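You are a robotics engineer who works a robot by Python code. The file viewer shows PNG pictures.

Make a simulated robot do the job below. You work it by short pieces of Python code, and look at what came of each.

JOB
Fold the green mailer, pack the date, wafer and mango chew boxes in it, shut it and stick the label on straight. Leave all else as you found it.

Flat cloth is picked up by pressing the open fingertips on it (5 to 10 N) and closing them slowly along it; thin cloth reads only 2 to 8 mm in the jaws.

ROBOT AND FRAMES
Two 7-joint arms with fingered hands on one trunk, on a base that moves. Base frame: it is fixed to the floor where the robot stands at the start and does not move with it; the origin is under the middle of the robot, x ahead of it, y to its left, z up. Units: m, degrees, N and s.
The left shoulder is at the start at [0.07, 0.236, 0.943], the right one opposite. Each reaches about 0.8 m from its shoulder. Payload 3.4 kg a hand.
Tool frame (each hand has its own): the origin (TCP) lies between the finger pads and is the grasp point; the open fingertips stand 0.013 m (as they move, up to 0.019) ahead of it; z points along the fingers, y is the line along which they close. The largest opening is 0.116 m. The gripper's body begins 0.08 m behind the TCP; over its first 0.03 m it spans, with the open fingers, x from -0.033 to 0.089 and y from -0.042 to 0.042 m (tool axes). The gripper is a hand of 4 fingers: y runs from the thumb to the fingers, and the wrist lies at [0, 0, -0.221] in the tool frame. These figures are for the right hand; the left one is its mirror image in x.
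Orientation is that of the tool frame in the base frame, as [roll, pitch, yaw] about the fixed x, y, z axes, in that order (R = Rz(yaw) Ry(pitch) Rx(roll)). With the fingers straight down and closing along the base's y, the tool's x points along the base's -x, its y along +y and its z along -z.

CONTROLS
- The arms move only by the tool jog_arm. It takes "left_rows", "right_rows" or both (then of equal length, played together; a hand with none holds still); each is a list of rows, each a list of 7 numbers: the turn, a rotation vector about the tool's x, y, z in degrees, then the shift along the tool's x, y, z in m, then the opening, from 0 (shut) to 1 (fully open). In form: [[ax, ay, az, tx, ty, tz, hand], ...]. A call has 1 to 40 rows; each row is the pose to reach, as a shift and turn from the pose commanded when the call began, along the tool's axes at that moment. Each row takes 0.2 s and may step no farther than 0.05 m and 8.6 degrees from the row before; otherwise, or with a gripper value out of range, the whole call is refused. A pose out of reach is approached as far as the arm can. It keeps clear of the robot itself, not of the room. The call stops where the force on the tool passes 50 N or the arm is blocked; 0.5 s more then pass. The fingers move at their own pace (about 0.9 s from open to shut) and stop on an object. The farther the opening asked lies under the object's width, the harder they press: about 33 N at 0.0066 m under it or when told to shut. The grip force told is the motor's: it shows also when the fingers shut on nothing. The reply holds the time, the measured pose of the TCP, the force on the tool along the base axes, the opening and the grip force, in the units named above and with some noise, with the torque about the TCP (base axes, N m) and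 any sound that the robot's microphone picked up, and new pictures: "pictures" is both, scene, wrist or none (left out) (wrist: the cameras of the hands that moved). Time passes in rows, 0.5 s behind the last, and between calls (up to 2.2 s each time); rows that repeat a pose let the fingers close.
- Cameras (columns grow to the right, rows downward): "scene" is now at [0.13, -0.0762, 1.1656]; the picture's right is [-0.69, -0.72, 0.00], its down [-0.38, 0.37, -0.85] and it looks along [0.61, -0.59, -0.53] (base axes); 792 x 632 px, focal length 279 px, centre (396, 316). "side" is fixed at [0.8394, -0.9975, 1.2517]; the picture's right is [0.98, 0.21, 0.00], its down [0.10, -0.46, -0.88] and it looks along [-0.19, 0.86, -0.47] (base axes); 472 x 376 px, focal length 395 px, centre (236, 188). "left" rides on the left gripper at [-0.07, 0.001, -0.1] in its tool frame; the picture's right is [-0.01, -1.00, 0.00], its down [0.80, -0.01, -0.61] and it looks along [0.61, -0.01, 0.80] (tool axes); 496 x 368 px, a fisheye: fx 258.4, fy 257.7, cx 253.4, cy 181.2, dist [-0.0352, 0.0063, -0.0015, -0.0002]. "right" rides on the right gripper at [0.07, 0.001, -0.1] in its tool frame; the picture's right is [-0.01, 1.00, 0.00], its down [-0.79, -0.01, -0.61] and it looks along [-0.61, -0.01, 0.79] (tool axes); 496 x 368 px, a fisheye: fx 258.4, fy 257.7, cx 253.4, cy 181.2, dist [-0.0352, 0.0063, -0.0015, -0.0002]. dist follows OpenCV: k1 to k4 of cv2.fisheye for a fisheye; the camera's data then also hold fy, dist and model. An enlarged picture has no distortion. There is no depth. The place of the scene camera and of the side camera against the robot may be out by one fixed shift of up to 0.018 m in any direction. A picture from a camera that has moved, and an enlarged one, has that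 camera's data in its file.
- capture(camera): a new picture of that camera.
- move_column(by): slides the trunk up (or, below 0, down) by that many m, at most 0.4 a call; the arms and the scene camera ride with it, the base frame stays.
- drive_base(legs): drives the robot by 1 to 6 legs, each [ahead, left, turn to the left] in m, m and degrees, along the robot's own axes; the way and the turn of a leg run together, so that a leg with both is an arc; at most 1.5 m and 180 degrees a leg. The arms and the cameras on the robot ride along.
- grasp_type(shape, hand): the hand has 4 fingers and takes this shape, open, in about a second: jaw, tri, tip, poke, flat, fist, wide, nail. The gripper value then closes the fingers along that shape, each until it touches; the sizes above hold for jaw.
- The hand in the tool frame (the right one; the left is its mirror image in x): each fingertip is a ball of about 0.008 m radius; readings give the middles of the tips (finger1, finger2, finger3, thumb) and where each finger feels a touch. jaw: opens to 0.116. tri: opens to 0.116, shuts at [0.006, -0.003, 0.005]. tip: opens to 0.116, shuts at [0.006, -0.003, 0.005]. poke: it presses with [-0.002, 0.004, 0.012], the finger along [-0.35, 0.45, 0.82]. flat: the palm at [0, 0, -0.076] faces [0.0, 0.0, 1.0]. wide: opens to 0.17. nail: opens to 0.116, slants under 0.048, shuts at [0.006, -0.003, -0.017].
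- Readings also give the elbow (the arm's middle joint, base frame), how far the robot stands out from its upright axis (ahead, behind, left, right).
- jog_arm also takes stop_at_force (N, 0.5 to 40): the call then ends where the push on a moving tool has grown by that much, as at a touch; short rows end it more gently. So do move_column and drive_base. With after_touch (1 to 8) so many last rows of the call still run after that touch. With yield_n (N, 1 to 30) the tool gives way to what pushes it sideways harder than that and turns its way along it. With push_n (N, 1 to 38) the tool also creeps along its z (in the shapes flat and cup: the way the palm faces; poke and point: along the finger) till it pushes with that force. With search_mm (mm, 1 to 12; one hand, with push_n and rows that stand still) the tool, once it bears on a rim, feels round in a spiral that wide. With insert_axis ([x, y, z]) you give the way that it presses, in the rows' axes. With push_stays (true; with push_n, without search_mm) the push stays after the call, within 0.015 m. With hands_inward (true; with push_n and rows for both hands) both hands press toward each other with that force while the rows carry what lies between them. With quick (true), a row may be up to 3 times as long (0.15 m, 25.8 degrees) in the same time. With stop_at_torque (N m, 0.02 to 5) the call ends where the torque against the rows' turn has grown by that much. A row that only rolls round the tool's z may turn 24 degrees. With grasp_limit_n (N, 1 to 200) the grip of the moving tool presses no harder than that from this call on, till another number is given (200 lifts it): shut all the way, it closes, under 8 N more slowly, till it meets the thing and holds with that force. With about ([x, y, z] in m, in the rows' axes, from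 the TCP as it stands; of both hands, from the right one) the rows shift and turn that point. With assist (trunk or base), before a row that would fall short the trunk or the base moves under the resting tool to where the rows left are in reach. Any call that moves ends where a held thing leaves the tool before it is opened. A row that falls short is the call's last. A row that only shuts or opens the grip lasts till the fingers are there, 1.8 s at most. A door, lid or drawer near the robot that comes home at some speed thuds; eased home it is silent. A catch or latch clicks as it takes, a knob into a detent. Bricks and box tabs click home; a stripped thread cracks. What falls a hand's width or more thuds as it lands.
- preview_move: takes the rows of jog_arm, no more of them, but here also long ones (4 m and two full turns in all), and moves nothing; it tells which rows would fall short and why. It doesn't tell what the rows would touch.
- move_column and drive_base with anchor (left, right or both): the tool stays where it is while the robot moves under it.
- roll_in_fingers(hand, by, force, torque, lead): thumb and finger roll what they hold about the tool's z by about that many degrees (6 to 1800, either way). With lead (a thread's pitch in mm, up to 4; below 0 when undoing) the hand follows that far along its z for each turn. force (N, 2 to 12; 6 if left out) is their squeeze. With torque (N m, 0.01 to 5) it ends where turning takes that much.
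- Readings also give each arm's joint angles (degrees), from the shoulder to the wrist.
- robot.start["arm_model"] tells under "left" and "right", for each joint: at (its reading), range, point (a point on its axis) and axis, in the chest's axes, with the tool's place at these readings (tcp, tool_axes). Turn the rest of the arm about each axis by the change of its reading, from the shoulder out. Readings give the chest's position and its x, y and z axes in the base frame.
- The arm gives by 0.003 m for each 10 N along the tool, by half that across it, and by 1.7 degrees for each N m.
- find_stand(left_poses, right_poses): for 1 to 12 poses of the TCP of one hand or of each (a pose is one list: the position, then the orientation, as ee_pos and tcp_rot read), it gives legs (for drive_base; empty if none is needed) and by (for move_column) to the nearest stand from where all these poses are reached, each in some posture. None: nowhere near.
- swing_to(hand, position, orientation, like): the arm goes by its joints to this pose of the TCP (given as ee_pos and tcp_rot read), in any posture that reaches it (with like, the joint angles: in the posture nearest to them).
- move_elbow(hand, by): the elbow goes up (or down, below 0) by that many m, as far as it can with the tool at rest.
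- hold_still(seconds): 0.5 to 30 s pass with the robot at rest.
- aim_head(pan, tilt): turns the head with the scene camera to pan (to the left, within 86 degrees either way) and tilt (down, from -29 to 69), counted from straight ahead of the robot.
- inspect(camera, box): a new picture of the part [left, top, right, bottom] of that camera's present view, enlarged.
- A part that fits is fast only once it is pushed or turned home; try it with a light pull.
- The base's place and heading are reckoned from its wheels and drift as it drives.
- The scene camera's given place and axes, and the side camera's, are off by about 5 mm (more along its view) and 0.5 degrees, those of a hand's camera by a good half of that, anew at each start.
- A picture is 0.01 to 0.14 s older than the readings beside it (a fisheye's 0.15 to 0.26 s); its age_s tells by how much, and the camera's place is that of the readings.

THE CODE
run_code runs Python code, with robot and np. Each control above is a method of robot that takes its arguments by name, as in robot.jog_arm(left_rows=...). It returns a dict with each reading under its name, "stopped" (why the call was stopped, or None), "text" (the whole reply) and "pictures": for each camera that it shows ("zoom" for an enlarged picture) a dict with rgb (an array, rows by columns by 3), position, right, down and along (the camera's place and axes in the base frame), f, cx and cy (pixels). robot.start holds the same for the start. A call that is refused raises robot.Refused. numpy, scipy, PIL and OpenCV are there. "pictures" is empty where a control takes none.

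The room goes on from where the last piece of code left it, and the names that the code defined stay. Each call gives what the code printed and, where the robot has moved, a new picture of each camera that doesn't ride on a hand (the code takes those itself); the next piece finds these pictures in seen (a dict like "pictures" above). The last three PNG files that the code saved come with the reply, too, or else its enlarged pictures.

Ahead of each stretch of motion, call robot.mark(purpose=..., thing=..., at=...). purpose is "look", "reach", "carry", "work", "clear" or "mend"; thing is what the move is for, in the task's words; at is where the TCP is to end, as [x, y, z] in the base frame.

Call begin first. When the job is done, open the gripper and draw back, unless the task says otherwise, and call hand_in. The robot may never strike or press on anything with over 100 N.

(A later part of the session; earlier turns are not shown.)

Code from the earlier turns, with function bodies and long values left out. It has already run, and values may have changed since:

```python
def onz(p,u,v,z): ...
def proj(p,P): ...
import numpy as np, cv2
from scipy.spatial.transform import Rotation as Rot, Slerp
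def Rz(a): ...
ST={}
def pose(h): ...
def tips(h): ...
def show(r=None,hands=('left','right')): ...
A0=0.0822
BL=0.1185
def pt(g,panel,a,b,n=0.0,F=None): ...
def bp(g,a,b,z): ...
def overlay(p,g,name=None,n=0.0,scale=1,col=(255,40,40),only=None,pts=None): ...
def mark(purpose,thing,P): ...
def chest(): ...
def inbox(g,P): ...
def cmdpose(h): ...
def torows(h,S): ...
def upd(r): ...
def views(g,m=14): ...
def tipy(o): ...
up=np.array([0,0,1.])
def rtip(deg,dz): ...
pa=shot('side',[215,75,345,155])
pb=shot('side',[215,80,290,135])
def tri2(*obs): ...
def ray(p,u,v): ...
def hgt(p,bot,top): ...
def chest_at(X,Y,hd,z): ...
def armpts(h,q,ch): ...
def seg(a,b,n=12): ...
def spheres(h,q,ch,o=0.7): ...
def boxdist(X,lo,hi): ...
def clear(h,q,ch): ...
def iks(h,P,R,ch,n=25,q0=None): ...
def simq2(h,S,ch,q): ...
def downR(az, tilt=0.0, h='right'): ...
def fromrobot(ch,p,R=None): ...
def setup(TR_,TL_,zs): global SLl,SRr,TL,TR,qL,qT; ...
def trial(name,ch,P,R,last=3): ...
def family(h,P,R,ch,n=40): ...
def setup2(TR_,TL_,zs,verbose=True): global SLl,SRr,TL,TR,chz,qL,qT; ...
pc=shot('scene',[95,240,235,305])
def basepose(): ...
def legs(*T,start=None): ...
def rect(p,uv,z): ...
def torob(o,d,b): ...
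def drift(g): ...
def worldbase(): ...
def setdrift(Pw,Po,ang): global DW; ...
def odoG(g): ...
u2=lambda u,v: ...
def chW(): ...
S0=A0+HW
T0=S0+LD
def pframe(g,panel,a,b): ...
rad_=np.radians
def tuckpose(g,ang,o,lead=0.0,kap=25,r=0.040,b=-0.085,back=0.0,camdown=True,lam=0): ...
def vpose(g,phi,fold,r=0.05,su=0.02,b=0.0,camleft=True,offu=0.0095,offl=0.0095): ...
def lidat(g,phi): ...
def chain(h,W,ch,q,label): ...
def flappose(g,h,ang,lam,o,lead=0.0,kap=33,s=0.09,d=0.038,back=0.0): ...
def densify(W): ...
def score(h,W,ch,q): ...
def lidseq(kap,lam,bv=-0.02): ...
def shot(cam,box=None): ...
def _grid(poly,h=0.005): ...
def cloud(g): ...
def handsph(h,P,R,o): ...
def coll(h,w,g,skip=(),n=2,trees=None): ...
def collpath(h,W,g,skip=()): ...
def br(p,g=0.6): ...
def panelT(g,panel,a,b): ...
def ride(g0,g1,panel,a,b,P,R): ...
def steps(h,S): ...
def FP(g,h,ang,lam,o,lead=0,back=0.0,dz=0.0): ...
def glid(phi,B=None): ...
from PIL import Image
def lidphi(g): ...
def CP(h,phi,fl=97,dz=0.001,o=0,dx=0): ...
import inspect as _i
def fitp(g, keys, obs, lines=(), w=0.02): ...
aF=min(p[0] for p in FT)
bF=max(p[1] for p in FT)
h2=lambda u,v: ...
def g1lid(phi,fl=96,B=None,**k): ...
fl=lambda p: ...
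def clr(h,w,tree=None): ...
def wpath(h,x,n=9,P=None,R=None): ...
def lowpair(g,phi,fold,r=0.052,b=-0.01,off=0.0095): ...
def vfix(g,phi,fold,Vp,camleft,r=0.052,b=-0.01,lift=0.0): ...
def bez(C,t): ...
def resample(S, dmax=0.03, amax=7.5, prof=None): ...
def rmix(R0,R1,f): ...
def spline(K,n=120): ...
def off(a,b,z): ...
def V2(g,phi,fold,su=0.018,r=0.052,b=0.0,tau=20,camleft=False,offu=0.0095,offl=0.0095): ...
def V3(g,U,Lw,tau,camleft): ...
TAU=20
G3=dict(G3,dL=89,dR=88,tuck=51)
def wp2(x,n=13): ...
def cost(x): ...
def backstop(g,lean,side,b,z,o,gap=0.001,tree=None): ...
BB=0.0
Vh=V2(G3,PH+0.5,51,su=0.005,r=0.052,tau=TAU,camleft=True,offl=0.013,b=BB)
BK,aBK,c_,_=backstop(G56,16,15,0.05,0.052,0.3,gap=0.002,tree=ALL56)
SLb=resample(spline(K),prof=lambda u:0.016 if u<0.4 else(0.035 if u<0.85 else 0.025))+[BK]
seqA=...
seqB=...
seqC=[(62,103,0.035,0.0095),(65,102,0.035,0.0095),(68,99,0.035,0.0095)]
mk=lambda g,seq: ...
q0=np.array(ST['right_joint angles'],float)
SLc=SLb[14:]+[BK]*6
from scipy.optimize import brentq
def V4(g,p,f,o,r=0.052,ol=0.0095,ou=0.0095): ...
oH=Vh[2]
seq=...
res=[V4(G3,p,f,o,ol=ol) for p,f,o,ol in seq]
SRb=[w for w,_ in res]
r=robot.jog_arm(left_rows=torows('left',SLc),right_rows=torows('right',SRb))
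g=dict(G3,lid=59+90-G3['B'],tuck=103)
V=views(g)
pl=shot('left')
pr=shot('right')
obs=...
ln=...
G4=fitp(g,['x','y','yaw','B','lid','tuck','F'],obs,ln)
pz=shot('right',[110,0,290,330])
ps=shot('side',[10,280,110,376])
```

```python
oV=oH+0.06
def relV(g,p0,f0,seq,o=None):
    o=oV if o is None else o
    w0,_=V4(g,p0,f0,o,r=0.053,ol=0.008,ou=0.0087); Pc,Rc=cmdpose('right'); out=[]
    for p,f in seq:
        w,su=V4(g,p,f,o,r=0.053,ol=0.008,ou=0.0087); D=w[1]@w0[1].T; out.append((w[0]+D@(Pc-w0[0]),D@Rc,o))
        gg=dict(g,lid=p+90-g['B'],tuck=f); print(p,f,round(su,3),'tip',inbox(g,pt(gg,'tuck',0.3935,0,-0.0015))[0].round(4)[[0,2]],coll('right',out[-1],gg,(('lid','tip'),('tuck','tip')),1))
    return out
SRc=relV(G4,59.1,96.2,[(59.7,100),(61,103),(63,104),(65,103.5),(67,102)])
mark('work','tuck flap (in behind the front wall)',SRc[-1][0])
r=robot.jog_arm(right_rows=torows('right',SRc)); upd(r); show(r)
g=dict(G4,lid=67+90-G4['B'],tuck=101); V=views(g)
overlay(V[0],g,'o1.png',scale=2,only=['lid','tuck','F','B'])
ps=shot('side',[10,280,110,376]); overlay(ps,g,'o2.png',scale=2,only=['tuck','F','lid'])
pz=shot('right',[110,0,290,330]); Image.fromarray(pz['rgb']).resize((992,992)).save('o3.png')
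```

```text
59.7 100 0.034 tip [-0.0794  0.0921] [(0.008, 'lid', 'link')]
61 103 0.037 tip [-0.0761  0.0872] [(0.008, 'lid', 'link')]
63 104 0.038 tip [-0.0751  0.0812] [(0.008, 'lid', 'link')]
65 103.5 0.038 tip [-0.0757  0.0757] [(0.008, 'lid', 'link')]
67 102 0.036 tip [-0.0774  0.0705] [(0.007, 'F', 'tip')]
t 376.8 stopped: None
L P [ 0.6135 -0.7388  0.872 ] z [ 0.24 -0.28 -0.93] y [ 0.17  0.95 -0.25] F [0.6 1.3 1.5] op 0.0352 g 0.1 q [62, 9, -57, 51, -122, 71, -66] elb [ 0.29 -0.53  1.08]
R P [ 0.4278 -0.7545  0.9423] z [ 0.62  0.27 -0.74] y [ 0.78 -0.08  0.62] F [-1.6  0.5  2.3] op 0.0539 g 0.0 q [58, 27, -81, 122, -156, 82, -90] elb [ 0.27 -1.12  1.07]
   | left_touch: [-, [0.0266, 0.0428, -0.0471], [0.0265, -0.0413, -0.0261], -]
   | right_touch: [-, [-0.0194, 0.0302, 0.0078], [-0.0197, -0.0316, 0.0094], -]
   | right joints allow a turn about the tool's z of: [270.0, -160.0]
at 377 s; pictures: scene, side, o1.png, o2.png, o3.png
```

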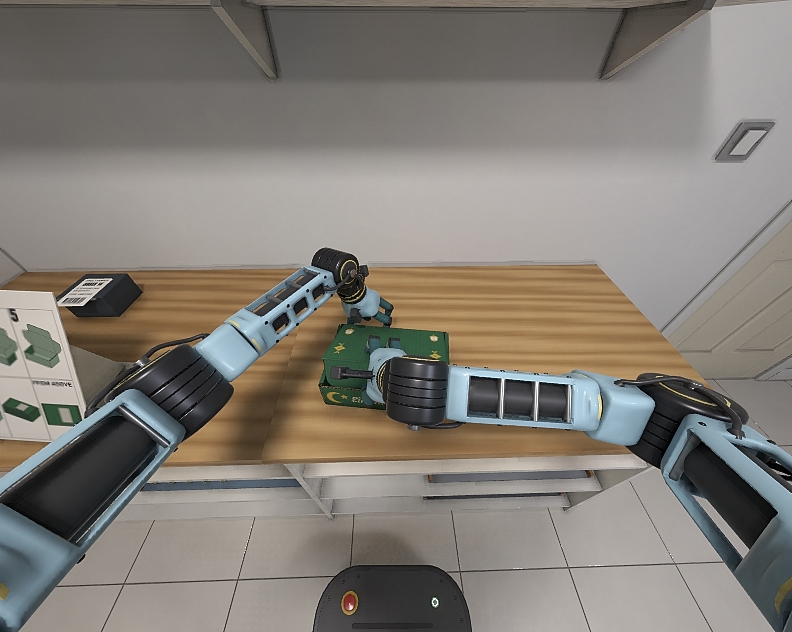

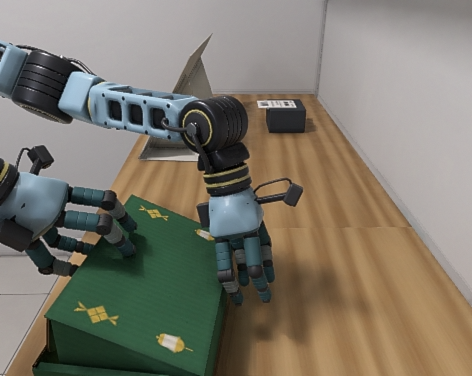

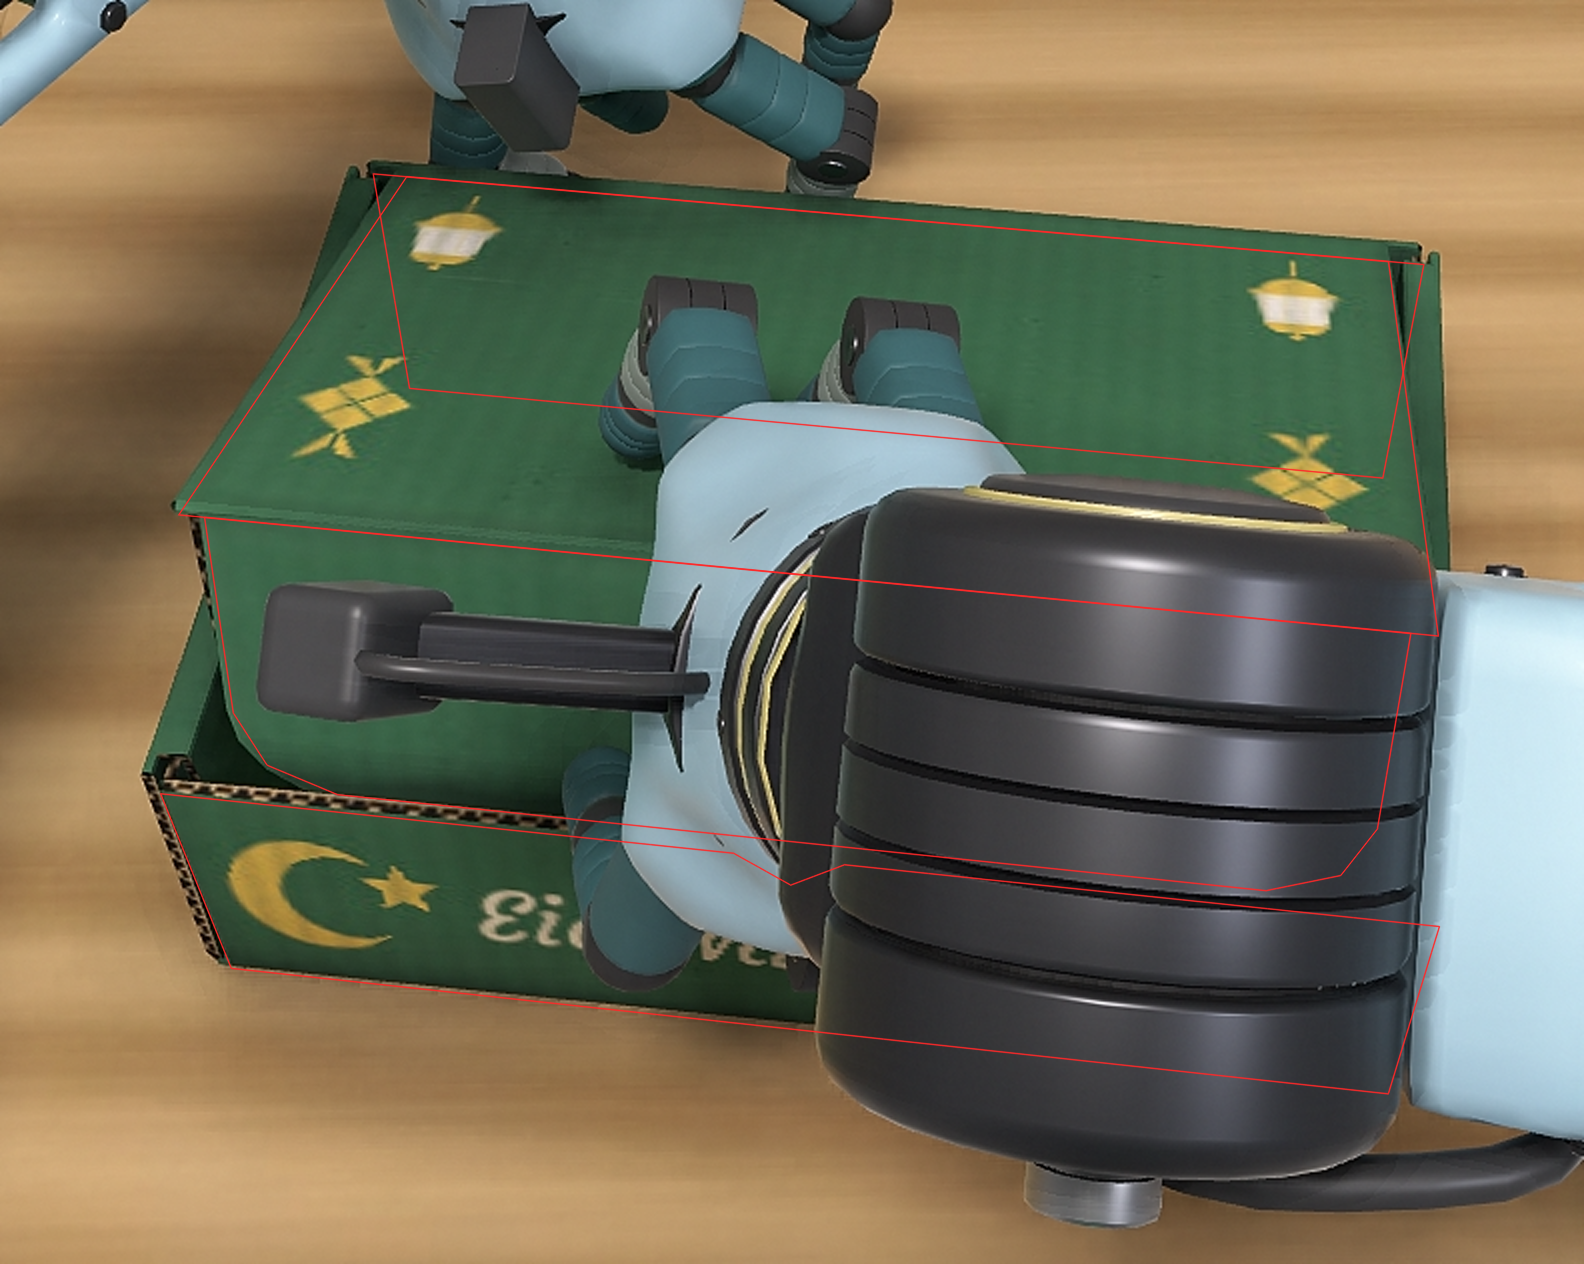

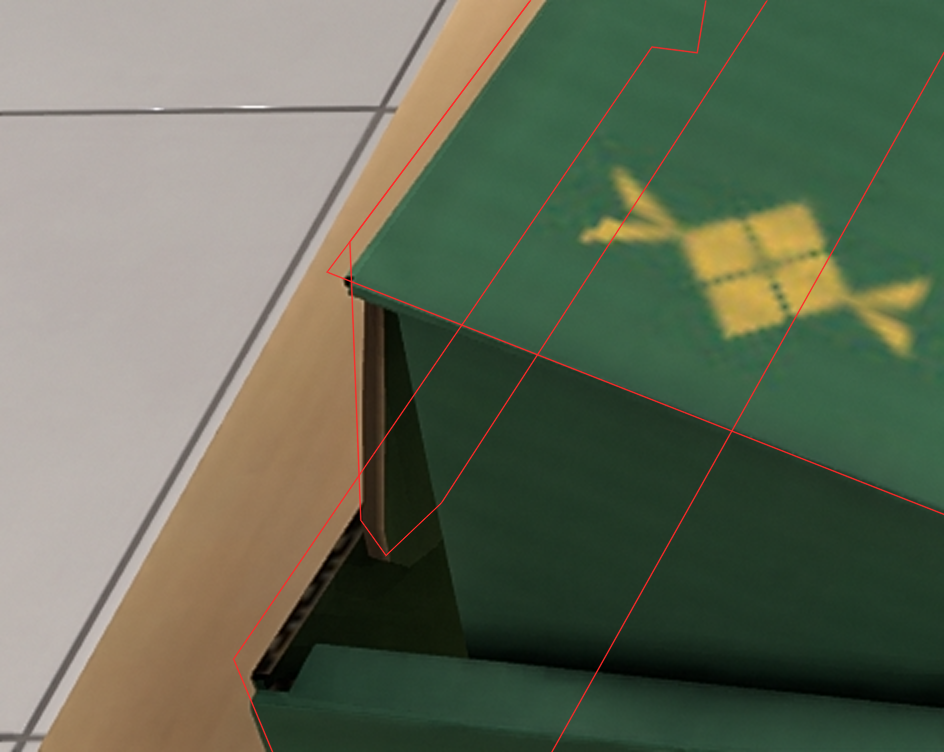

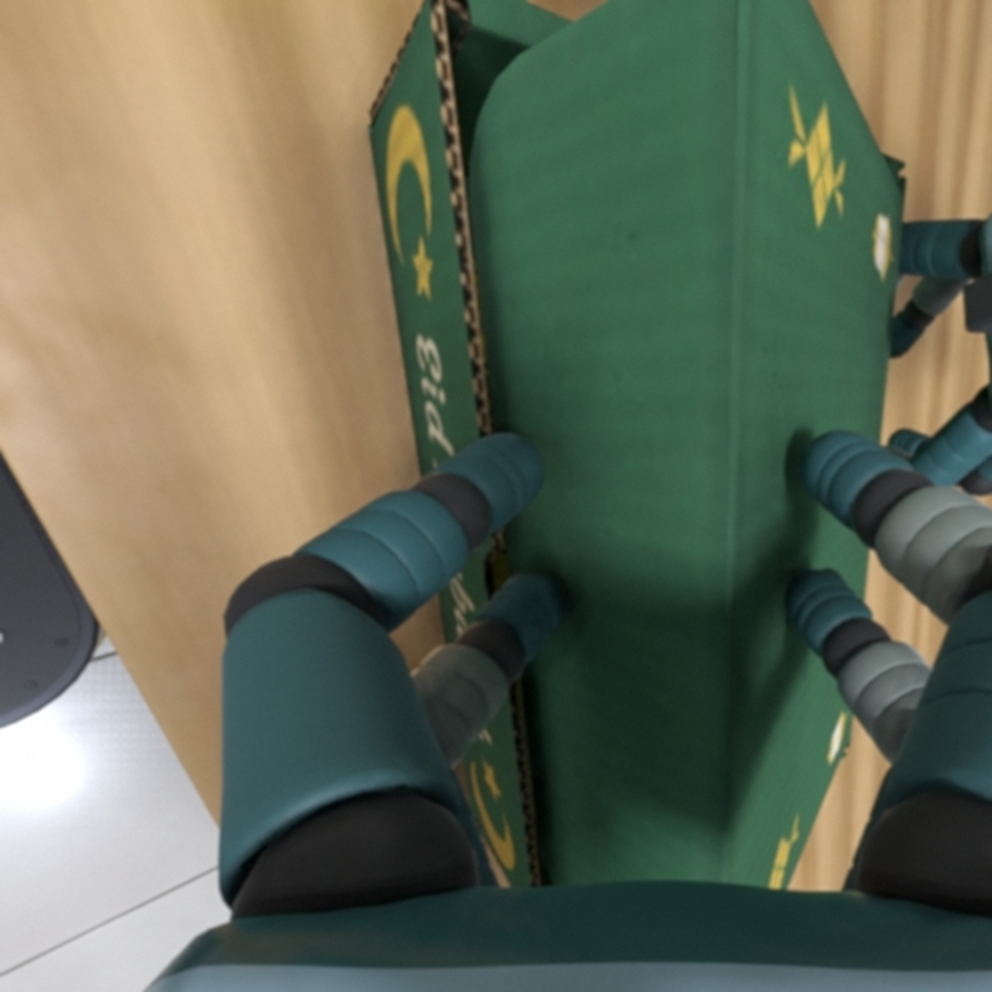

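```python
G5=dict(G4,x=G4['x']+0.0015,yaw=-5.5,lid=67+90-G4['B'],tuck=100)
Pc,Rc=cmdpose('right'); offU=np.array([-0.019,tipy(oV),0.005]); U0=Pc+Rc@offU
T=panelT(G5,'lid',T0,0); u=(np.linalg.inv(T)@np.r_[U0,1])[:3]; print('U on lid',u.round(4))
fb=Rz(G5['yaw'])@[0,1,0]
def pressV(p,dt,dsu=0.0,g=G5):
    gg=dict(g,lid=p+90-g['B']); U=(panelT(gg,'lid',T0,0)@np.r_[u+[-dsu,0,0],1])[:3]
    R=Rot.from_rotvec(fb*np.radians(dt)).as_matrix()@Rc
    return (U-R@offU,R,oV)
seq=[(68.5,4),(71,10),(74.5,16),(78.5,21),(82.5,25),(86,27),(88.5,28),(90,28)]
SRd=[pressV(p,dt) for p,dt in seq]; q0=np.array(ST['right_joint angles'],float)
for (p,dt),w,(q,e,a) in zip(seq,SRd,simq2('right',SRd,chest(),q0)):
    gg=dict(G5,lid=p+90-G5['B'],tuck=float(np.interp(p,[67,75,90],[97,95,86])))
    print(p,w[1][:,2].round(2),np.round(q).astype(int).tolist(),round(e,3),coll('right',w,gg,(('lid','tip'),),2))
print(steps('right',SRd))
mark('work','mailer lid (press it shut)',SRd[-1][0])
r=robot.jog_arm(right_rows=torows('right',SRd)); upd(r); show(r)
g=dict(G5,lid=90+90-G5['B'],tuck=86); V=views(g)
overlay(V[0],g,'o1.png',scale=2,only=['lid','F']); overlay(V[1],g,'o2.png',scale=2,only=['lid','F'])
pz=shot('right',[110,0,400,330]); Image.fromarray(pz['rgb']).resize((992,992)).save('o3.png')
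print(inbox(G5,np.array(tips('right'))).round(4))
```

```text
U on lid [-0.0356 -0.0008 -0.0082]
68.5 [ 0.57  0.28 -0.77] [58, 27, -79, 121, -151, 81, -92] 0.0 [(-0.0, 'tuck', 'tip'), (0.007, 'F', 'tip')]
71 [ 0.48  0.29 -0.83] [59, 26, -76, 118, -143, 82, -94] 0.0 [(0.007, 'tuck', 'tip'), (0.009, 'F', 'tip')]
74.5 [ 0.4   0.3  -0.87] [59, 26, -73, 116, -136, 82, -96] 0.0 [(0.012, 'F', 'tip'), (0.012, 'lid', 'link')]
78.5 [ 0.32  0.3  -0.9 ] [58, 25, -72, 113, -131, 82, -97] 0.0 [(0.013, 'F', 'tip'), (0.013, 'lid', 'link')]
82.5 [ 0.26  0.31 -0.92] [58, 25, -71, 111, -127, 82, -99] 0.0 [(0.013, 'lid', 'link'), (0.014, 'F', 'tip')]
86 [ 0.22  0.31 -0.92] [57, 25, -70, 109, -125, 82, -100] 0.0 [(0.013, 'lid', 'link'), (0.014, 'F', 'tip')]
88.5 [ 0.21  0.31 -0.93] [57, 25, -70, 108, -125, 82, -100] 0.0 [(0.013, 'lid', 'link'), (0.014, 'F', 'tip')]
90 [ 0.21  0.31 -0.93] [57, 25, -71, 108, -125, 81, -100] 0.0 [(0.013, 'lid', 'link'), (0.014, 'F', 'tip')]
(np.float64(6.0), np.float64(0.006))
t 379.0 stopped: None
L P [ 0.6126 -0.7392  0.872 ] z [ 0.24 -0.28 -0.93] y [ 0.17  0.95 -0.25] F [ 2.6 -0.5  0.2] op 0.0347 g 0.1 q [62, 8, -57, 51, -122, 71, -66] elb [ 0.29 -0.53  1.09]
R P [ 0.4122 -0.7532  0.92  ] z [ 0.24  0.31 -0.92] y [ 0.97 -0.09  0.22] F [-1.8 -0.2 22.8] op 0.0539 g 0.2 q [58, 24, -72, 110, -126, 82, -99] elb [ 0.27 -1.11  1.07]
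   | left_touch: [-, [0.0274, 0.043, -0.0475], [0.0264, -0.0414, -0.0264], -]
   | right_touch: [-, [-0.0225, 0.0402, 0.0124], -, -]
   | right joints allow a turn about the tool's z of: [300.0, -80.0]
[[-0.0421  0.0347  0.1097]
 [-0.0386 -0.0014  0.0973]
 [-0.109  -0.0013  0.0824]
 [-0.1115  0.0343  0.094 ]]
at 379 s; pictures: scene, side, o1.png, o2.png, o3.png
```

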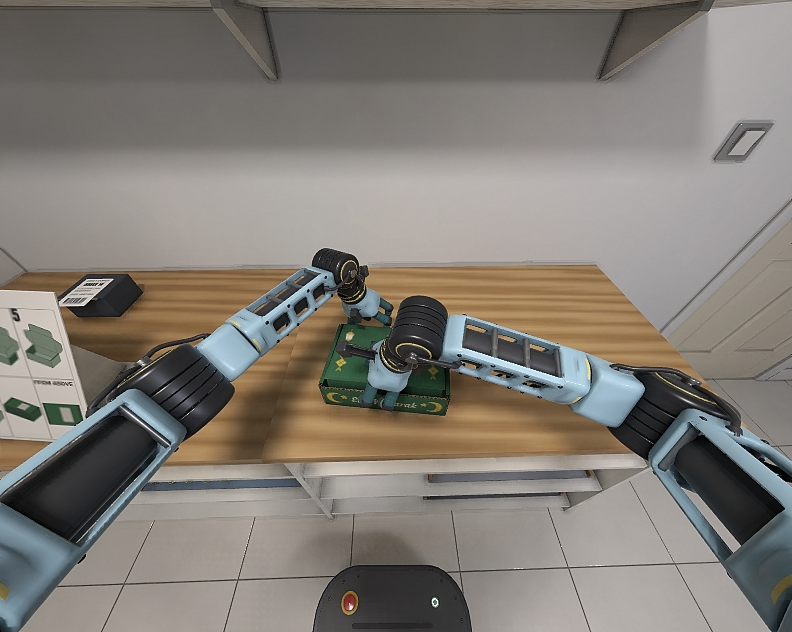

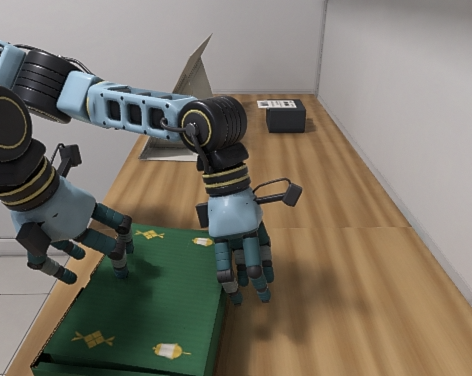

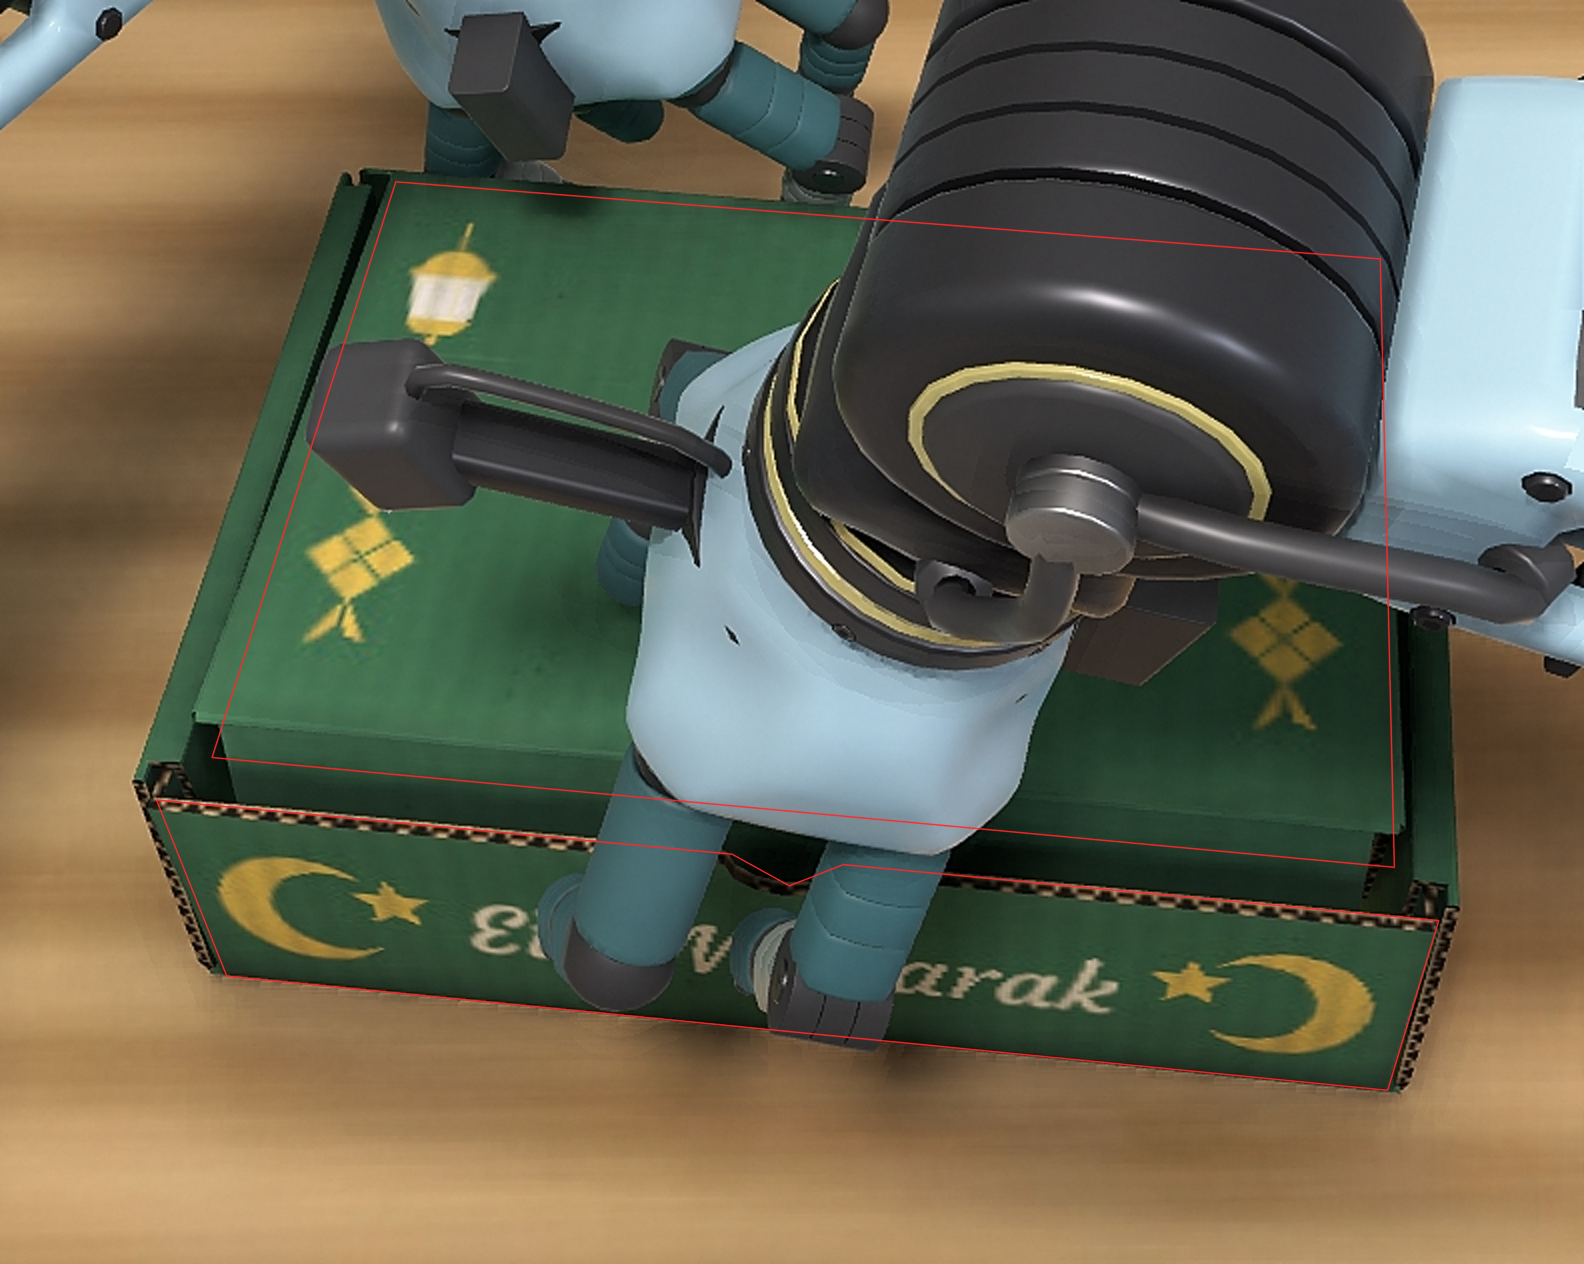

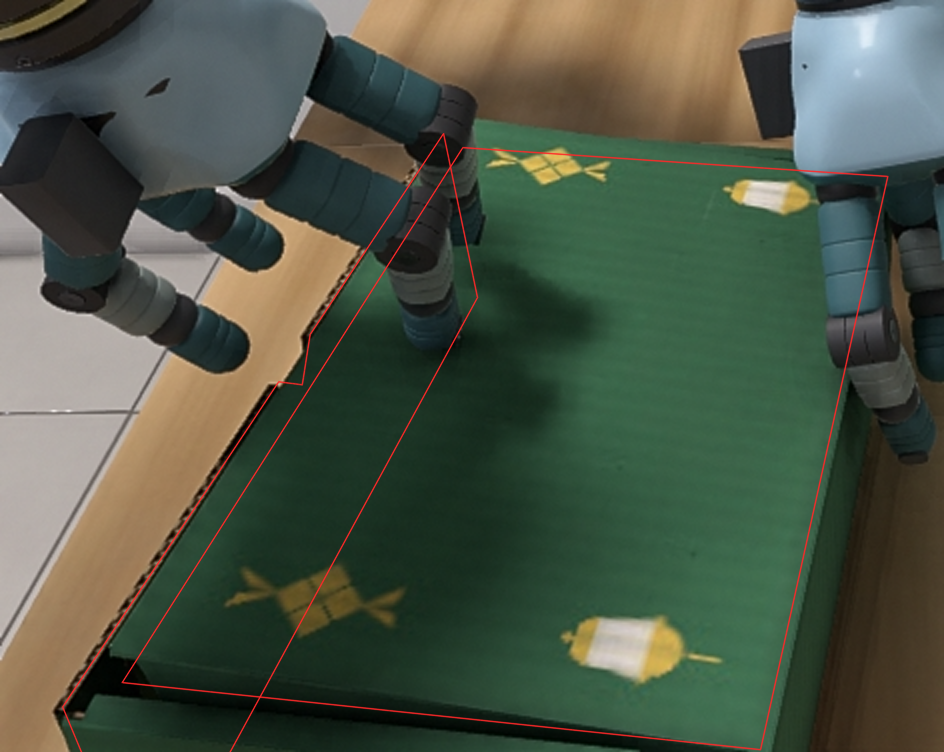

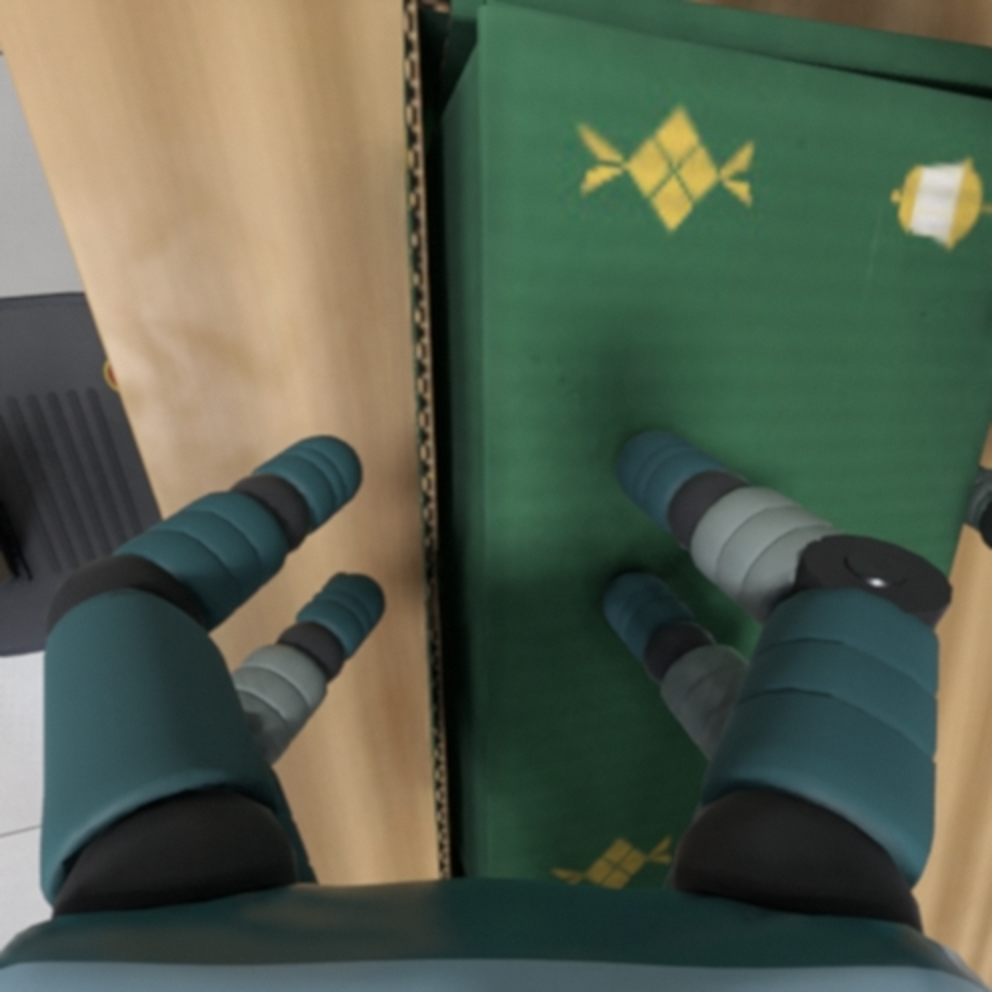

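```python
obs=[(V[0],'lid',T0,BL,0,h2(197,718)),(V[0],'lid',T0,-BL,0,h2(1404,832)),(V[0],'F',aF,bF,0,h2(155,803)),(V[0],'F',aF,-bF,0,h2(1440,921)),
     (V[1],'lid',T0,-BL,0,h2(112,655)),(V[1],'F',aF,-bF,0,h2(62,712))]
ln=[(V[0],'lid',S0,-0.0015,h2(400,171)),(V[0],'lid',S0,-0.0015,h2(700,195)),(V[0],'F',-A0,-0.0015,h2(300,984)),(V[0],'F',-A0,-0.0015,h2(1300,1083))]
G6=fitp(dict(g,lid=88),['x','y','yaw','B','lid','F'],obs,ln)
V3v=views(G3)
for uv in((446,716),(1001,789)): print('yellow rear top',inbox(G3,onz(V3v[0],h2(*uv),0.8213+0.0185)).round(4))
for uv in((374,676),(860,738)): print('purple front top',inbox(G3,onz(V3v[0],h2(*uv),0.8213+0.0225)).round(4))
for tk in(80,86,92,98):
    gg=dict(G6,tuck=tk); print(tk,inbox(G6,pt(gg,'tuck',0.3935,0)).round(4),(proj(V[0],np.array([pt(gg,'tuck',T0+r_,0.1135,-0.0015) for r_ in(0.002,0.015,0.03)]))*2).round(0).tolist(),(proj(V[0],np.array([pt(gg,'tuck',T0+r_,-0.1135,-0.0015) for r_ in(0.002,0.015,0.03)]))*2).round(0).tolist())
pa=shot('side',[15,320,85,376]); Image.fromarray(pa['rgb']).resize((944,752)).point(lambda v:255*(v/255)**0.45).save('o1.png')
pb=shot('scene',[310,365,350,397]); Image.fromarray(pb['rgb']).point(lambda v:255*(v/255)**0.5).save('o2.png')
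pc=shot('scene',[365,380,405,412]); Image.fromarray(pc['rgb']).point(lambda v:255*(v/255)**0.4).save('o3.png')
```

```text
{'x': 0.4872, 'y': -0.7766, 'yaw': -5.5069, 'B': 87.745, 'lid': 88.2256, 'F': 86.6046} phi 86.0 res [ 1.7  0.5 -0.2 -0.2  0.5 -0.6  0.  -0.   0.7 -0.8 -0.6 -1.2  0.7  0.6  0.  -0.1]
Traceback (most recent call last):
  File "code191", line 6, in <module>
    for uv in((446,716),(1001,789)): print('yellow rear top',inbox(G3,onz(V3v[0],h2(*uv),0.8213+0.0185)).round(4))
                                                                      ~~~^^^^^^^^^^^^^^^^^^^^^^^^^^^^^^
TypeError: onz() missing 1 required positional argument: 'z'
at 379 s; pictures: 749_zoom.png, 751_zoom.png
```

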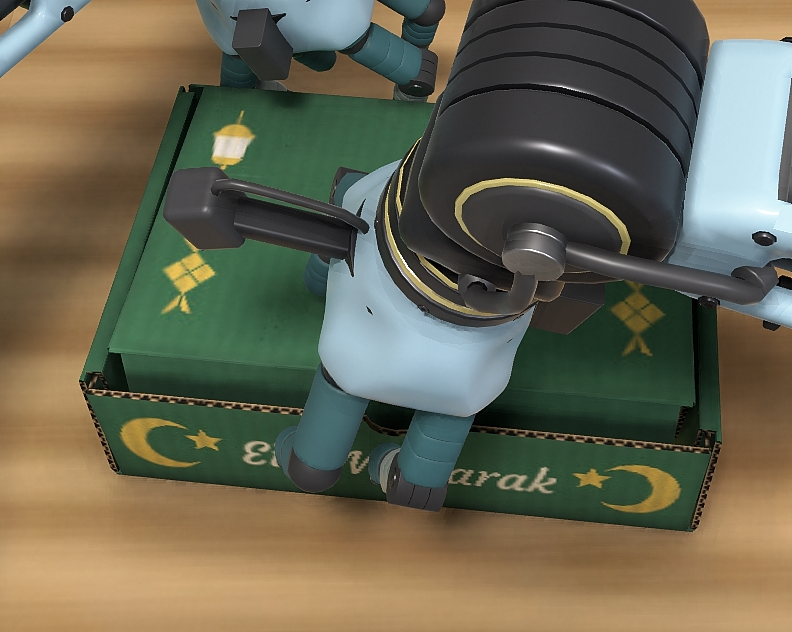

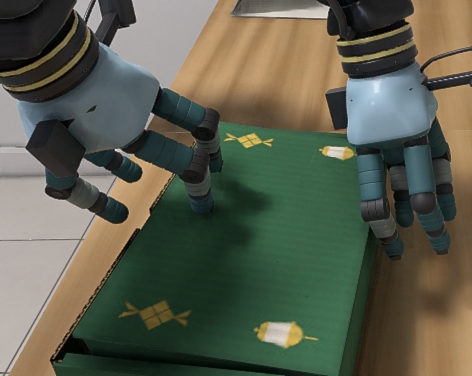

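```python
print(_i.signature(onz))
for uv in((446,716),(1001,789)): print('yellow rear top',inbox(G3,onz(V3v[0],*h2(*uv),0.8213+0.0185)).round(4))
for uv in((374,676),(860,738)): print('purple front top',inbox(G3,onz(V3v[0],*h2(*uv),0.8213+0.0225)).round(4))
for tk in(80,86,92,98):
    gg=dict(G6,tuck=tk); print(tk,inbox(G6,pt(gg,'tuck',0.3935,0)).round(4),(proj(V[0],np.array([pt(gg,'tuck',T0+r_,0.1135,-0.0015) for r_ in(0.002,0.015,0.03)]))*2).round(0).tolist(),(proj(V[0],np.array([pt(gg,'tuck',T0+r_,-0.1135,-0.0015) for r_ in(0.002,0.015,0.03)]))*2).round(0).tolist())
pa=shot('side',[15,320,85,376]); Image.fromarray(pa['rgb']).resize((944,752)).point(lambda v:255*(v/255)**0.45).save('o1.png')
pb=shot('right',[170,0,270,368]); Image.fromarray(pb['rgb']).resize((992,992)).point(lambda v:255*(v/255)**0.4).save('o2.png')
pc=shot('scene',[365,380,405,412]); Image.fromarray(pc['rgb']).point(lambda v:255*(v/255)**0.4).save('o3.png')
```

```text
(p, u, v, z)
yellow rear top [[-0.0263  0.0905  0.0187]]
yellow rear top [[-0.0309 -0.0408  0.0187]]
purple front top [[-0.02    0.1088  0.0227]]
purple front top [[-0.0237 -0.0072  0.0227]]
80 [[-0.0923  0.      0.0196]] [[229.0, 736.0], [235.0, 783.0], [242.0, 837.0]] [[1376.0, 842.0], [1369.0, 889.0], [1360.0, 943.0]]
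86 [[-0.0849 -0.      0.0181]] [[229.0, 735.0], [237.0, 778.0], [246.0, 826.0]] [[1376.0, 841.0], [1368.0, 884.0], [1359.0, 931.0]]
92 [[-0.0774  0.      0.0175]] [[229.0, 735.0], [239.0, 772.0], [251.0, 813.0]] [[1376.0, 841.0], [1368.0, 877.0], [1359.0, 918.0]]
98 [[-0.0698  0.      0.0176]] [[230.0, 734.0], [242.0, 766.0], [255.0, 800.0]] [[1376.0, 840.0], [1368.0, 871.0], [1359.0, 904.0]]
at 379 s; pictures: o1.png, o2.png, o3.png
```

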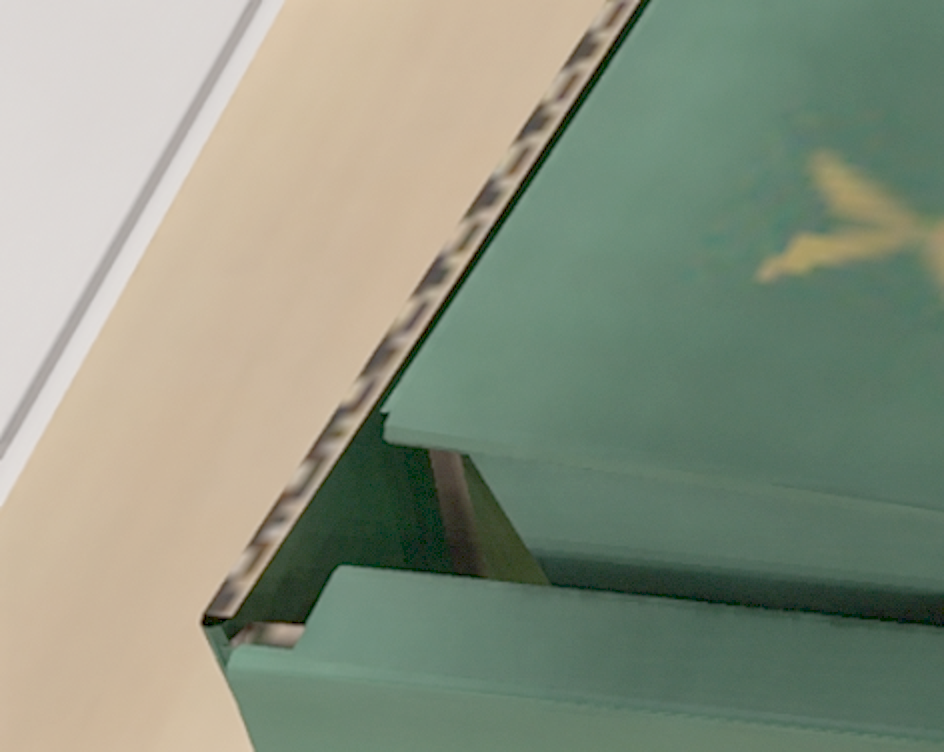

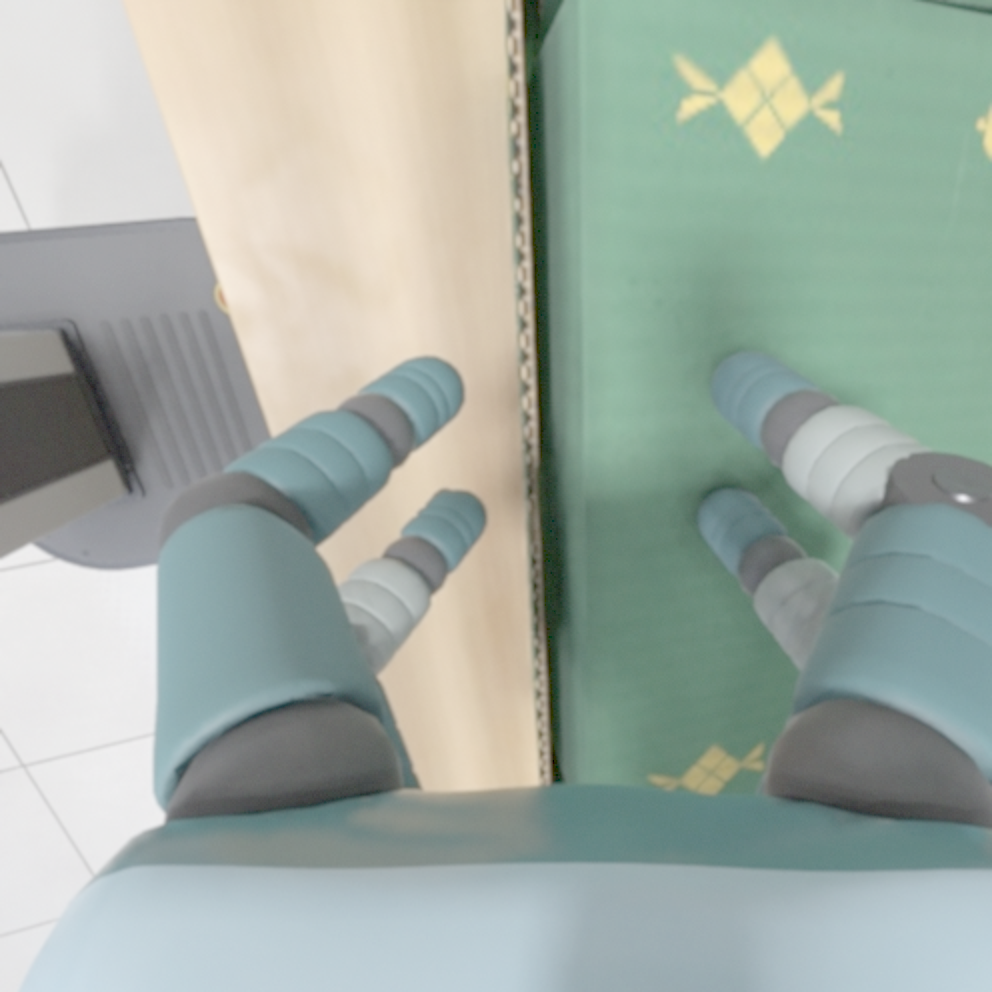

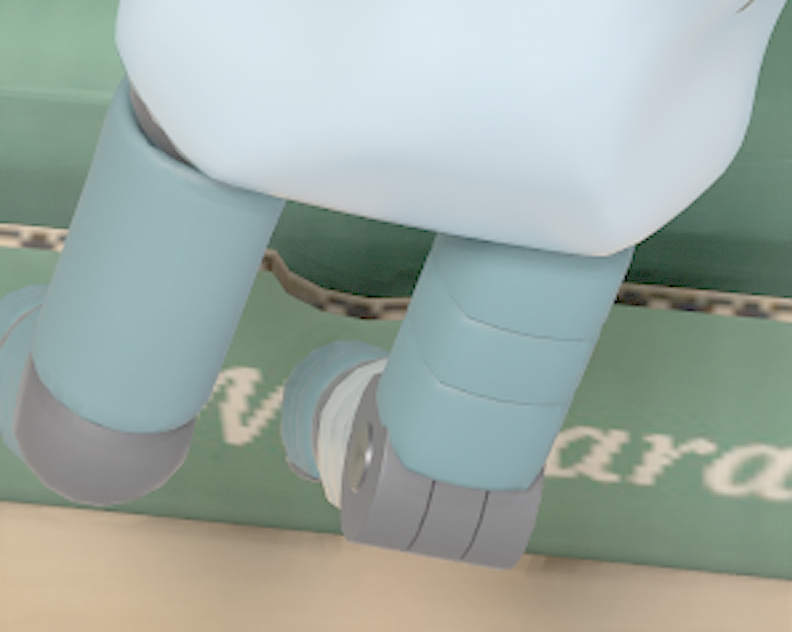

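```python
G6=dict(G6,tuck=90); fa=Rz(G6['yaw'])@[1,0,0]; fb=Rz(G6['yaw'])@[0,1,0]
def VL(g,Lp,tilt,o,tau=20):
    fa=Rz(g['yaw'])@[1,0,0]; y=fa*np.cos(rad_(tilt))+up*np.sin(rad_(tilt)); w=V3(g,Lp+y*2*tipy(o),Lp,tau,True); return (w[0],w[1],o)
aw=inbox(G6,pt(G6,'F',-A0-0.066,0.04,-0.0015))[0][0]; print('wall outer a',aw)
Wt=VL(G6,bp(G6,aw-0.008-0.003,0.04,0.066),40,oV)
P0_,R0_=pose('right'); Pc,Rc=cmdpose('right'); print(P0_,Pc,SRd[-1][0])
SRe=[(P0_+up*0.001,R0_,oV)]+[(P0_+(Wt[0]-P0_)*f+up*0.007*np.sin(np.pi*(0.2+0.8*f))-fa*0.004*np.sin(np.pi*f),rmix(R0_,Wt[1],f),oV) for f in(0.12,0.35,0.6,0.84,1.0)]
q0=np.array(ST['right_joint angles'],float)
for w,(q,e,a) in zip(SRe,simq2('right',SRe,chest(),q0)): print(np.round(q).astype(int).tolist(),round(e,3),coll('right',w,G6,(),3))
def torows0(P0,R0,S): return [[*map(float,np.degrees(Rot.from_matrix(R0.T@R).as_rotvec())),*map(float,R0.T@(P-P0)),float(np.clip(o,0,1))] for P,R,o in S]
rows=torows0(SRd[-1][0],SRd[-1][1],SRe); print(np.round(rows,3))
```

```text
wall outer a -0.08760630227476562
[ 0.4122 -0.7532  0.92  ] [ 0.4132 -0.7521  0.9136] [ 0.4132 -0.7531  0.9116]
[58, 25, -72, 110, -126, 81, -99] 0.0 [(0.001, 'lid', 'tip'), (0.015, 'F', 'tip'), (0.024, 'tuck', 'tip')]
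[59, 24, -73, 112, -129, 82, -97] 0.0 [(0.007, 'lid', 'tip'), (0.015, 'F', 'tip'), (0.025, 'tuck', 'tip')]
[58, 23, -76, 114, -138, 81, -94] 0.0 [(0.012, 'lid', 'tip'), (0.014, 'F', 'tip'), (0.025, 'tuck', 'tip')]
[58, 22, -80, 116, -147, 81, -91] 0.0 [(0.011, 'F', 'tip'), (0.014, 'lid', 'tip'), (0.022, 'tuck', 'tip')]
[58, 20, -83, 116, -156, 81, -88] 0.0 [(0.007, 'F', 'tip'), (0.015, 'lid', 'tip'), (0.017, 'tuck', 'tip')]
[58, 19, -87, 115, -162, 81, -86] 0.0 [(0.003, 'F', 'tip'), (0.012, 'tuck', 'tip'), (0.014, 'lid', 'tip')]
[[ -1.697  -0.154  -1.219   0.003   0.001  -0.009   0.464]
 [ -4.785  -0.058  -2.32    0.009  -0.     -0.012   0.464]
 [-10.705   0.129  -4.429   0.018  -0.002  -0.01    0.464]
 [-17.14    0.331  -6.72    0.027  -0.003  -0.005   0.464]
 [-23.319   0.527  -8.918   0.035  -0.002   0.002   0.464]
 [-27.438   0.657 -10.383   0.039  -0.001   0.007   0.464]]
at 379 s; pictures: none, as the robot has not moved
```

```python
mark('mend','mailer (wafer box lies under the tuck flap; take it by the front wall)',Wt[0])
r=robot.jog_arm(right_rows=torows0(SRd[-1][0]+up*0.0005,SRd[-1][1],SRe)); upd(r); show(r); print(Wt[0])
V=views(G6)
overlay(V[0],G6,'o1.png',scale=2,only=['lid','F']); overlay(V[1],G6,'o2.png',scale=2,only=['lid','F'])
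pa=shot('side',[15,320,85,376]); Image.fromarray(pa['rgb']).resize((944,752)).point(lambda v:255*(v/255)**0.45).save('o3.png')
```

```text
t 380.8 stopped: None
L P [ 0.6124 -0.7402  0.8725] z [ 0.24 -0.28 -0.93] y [ 0.17  0.95 -0.25] F [-0.2 -0.9  0.1] op 0.0348 g 0.1 q [62, 9, -57, 52, -122, 72, -66] elb [ 0.29 -0.53  1.08]
R P [ 0.4137 -0.7125  0.9171] z [ 0.63  0.29 -0.72] y [ 0.76 -0.07  0.64] F [1.  1.  0.4] op 0.0535 g 0.1 q [58, 19, -87, 116, -162, 82, -86] elb [ 0.27 -1.08  1.06]
   | right joints allow a turn about the tool's z of: [260.0, -150.0]
[ 0.4148 -0.7135  0.9177]
at 381 s; pictures: scene, side, o1.png, o2.png, o3.png
```

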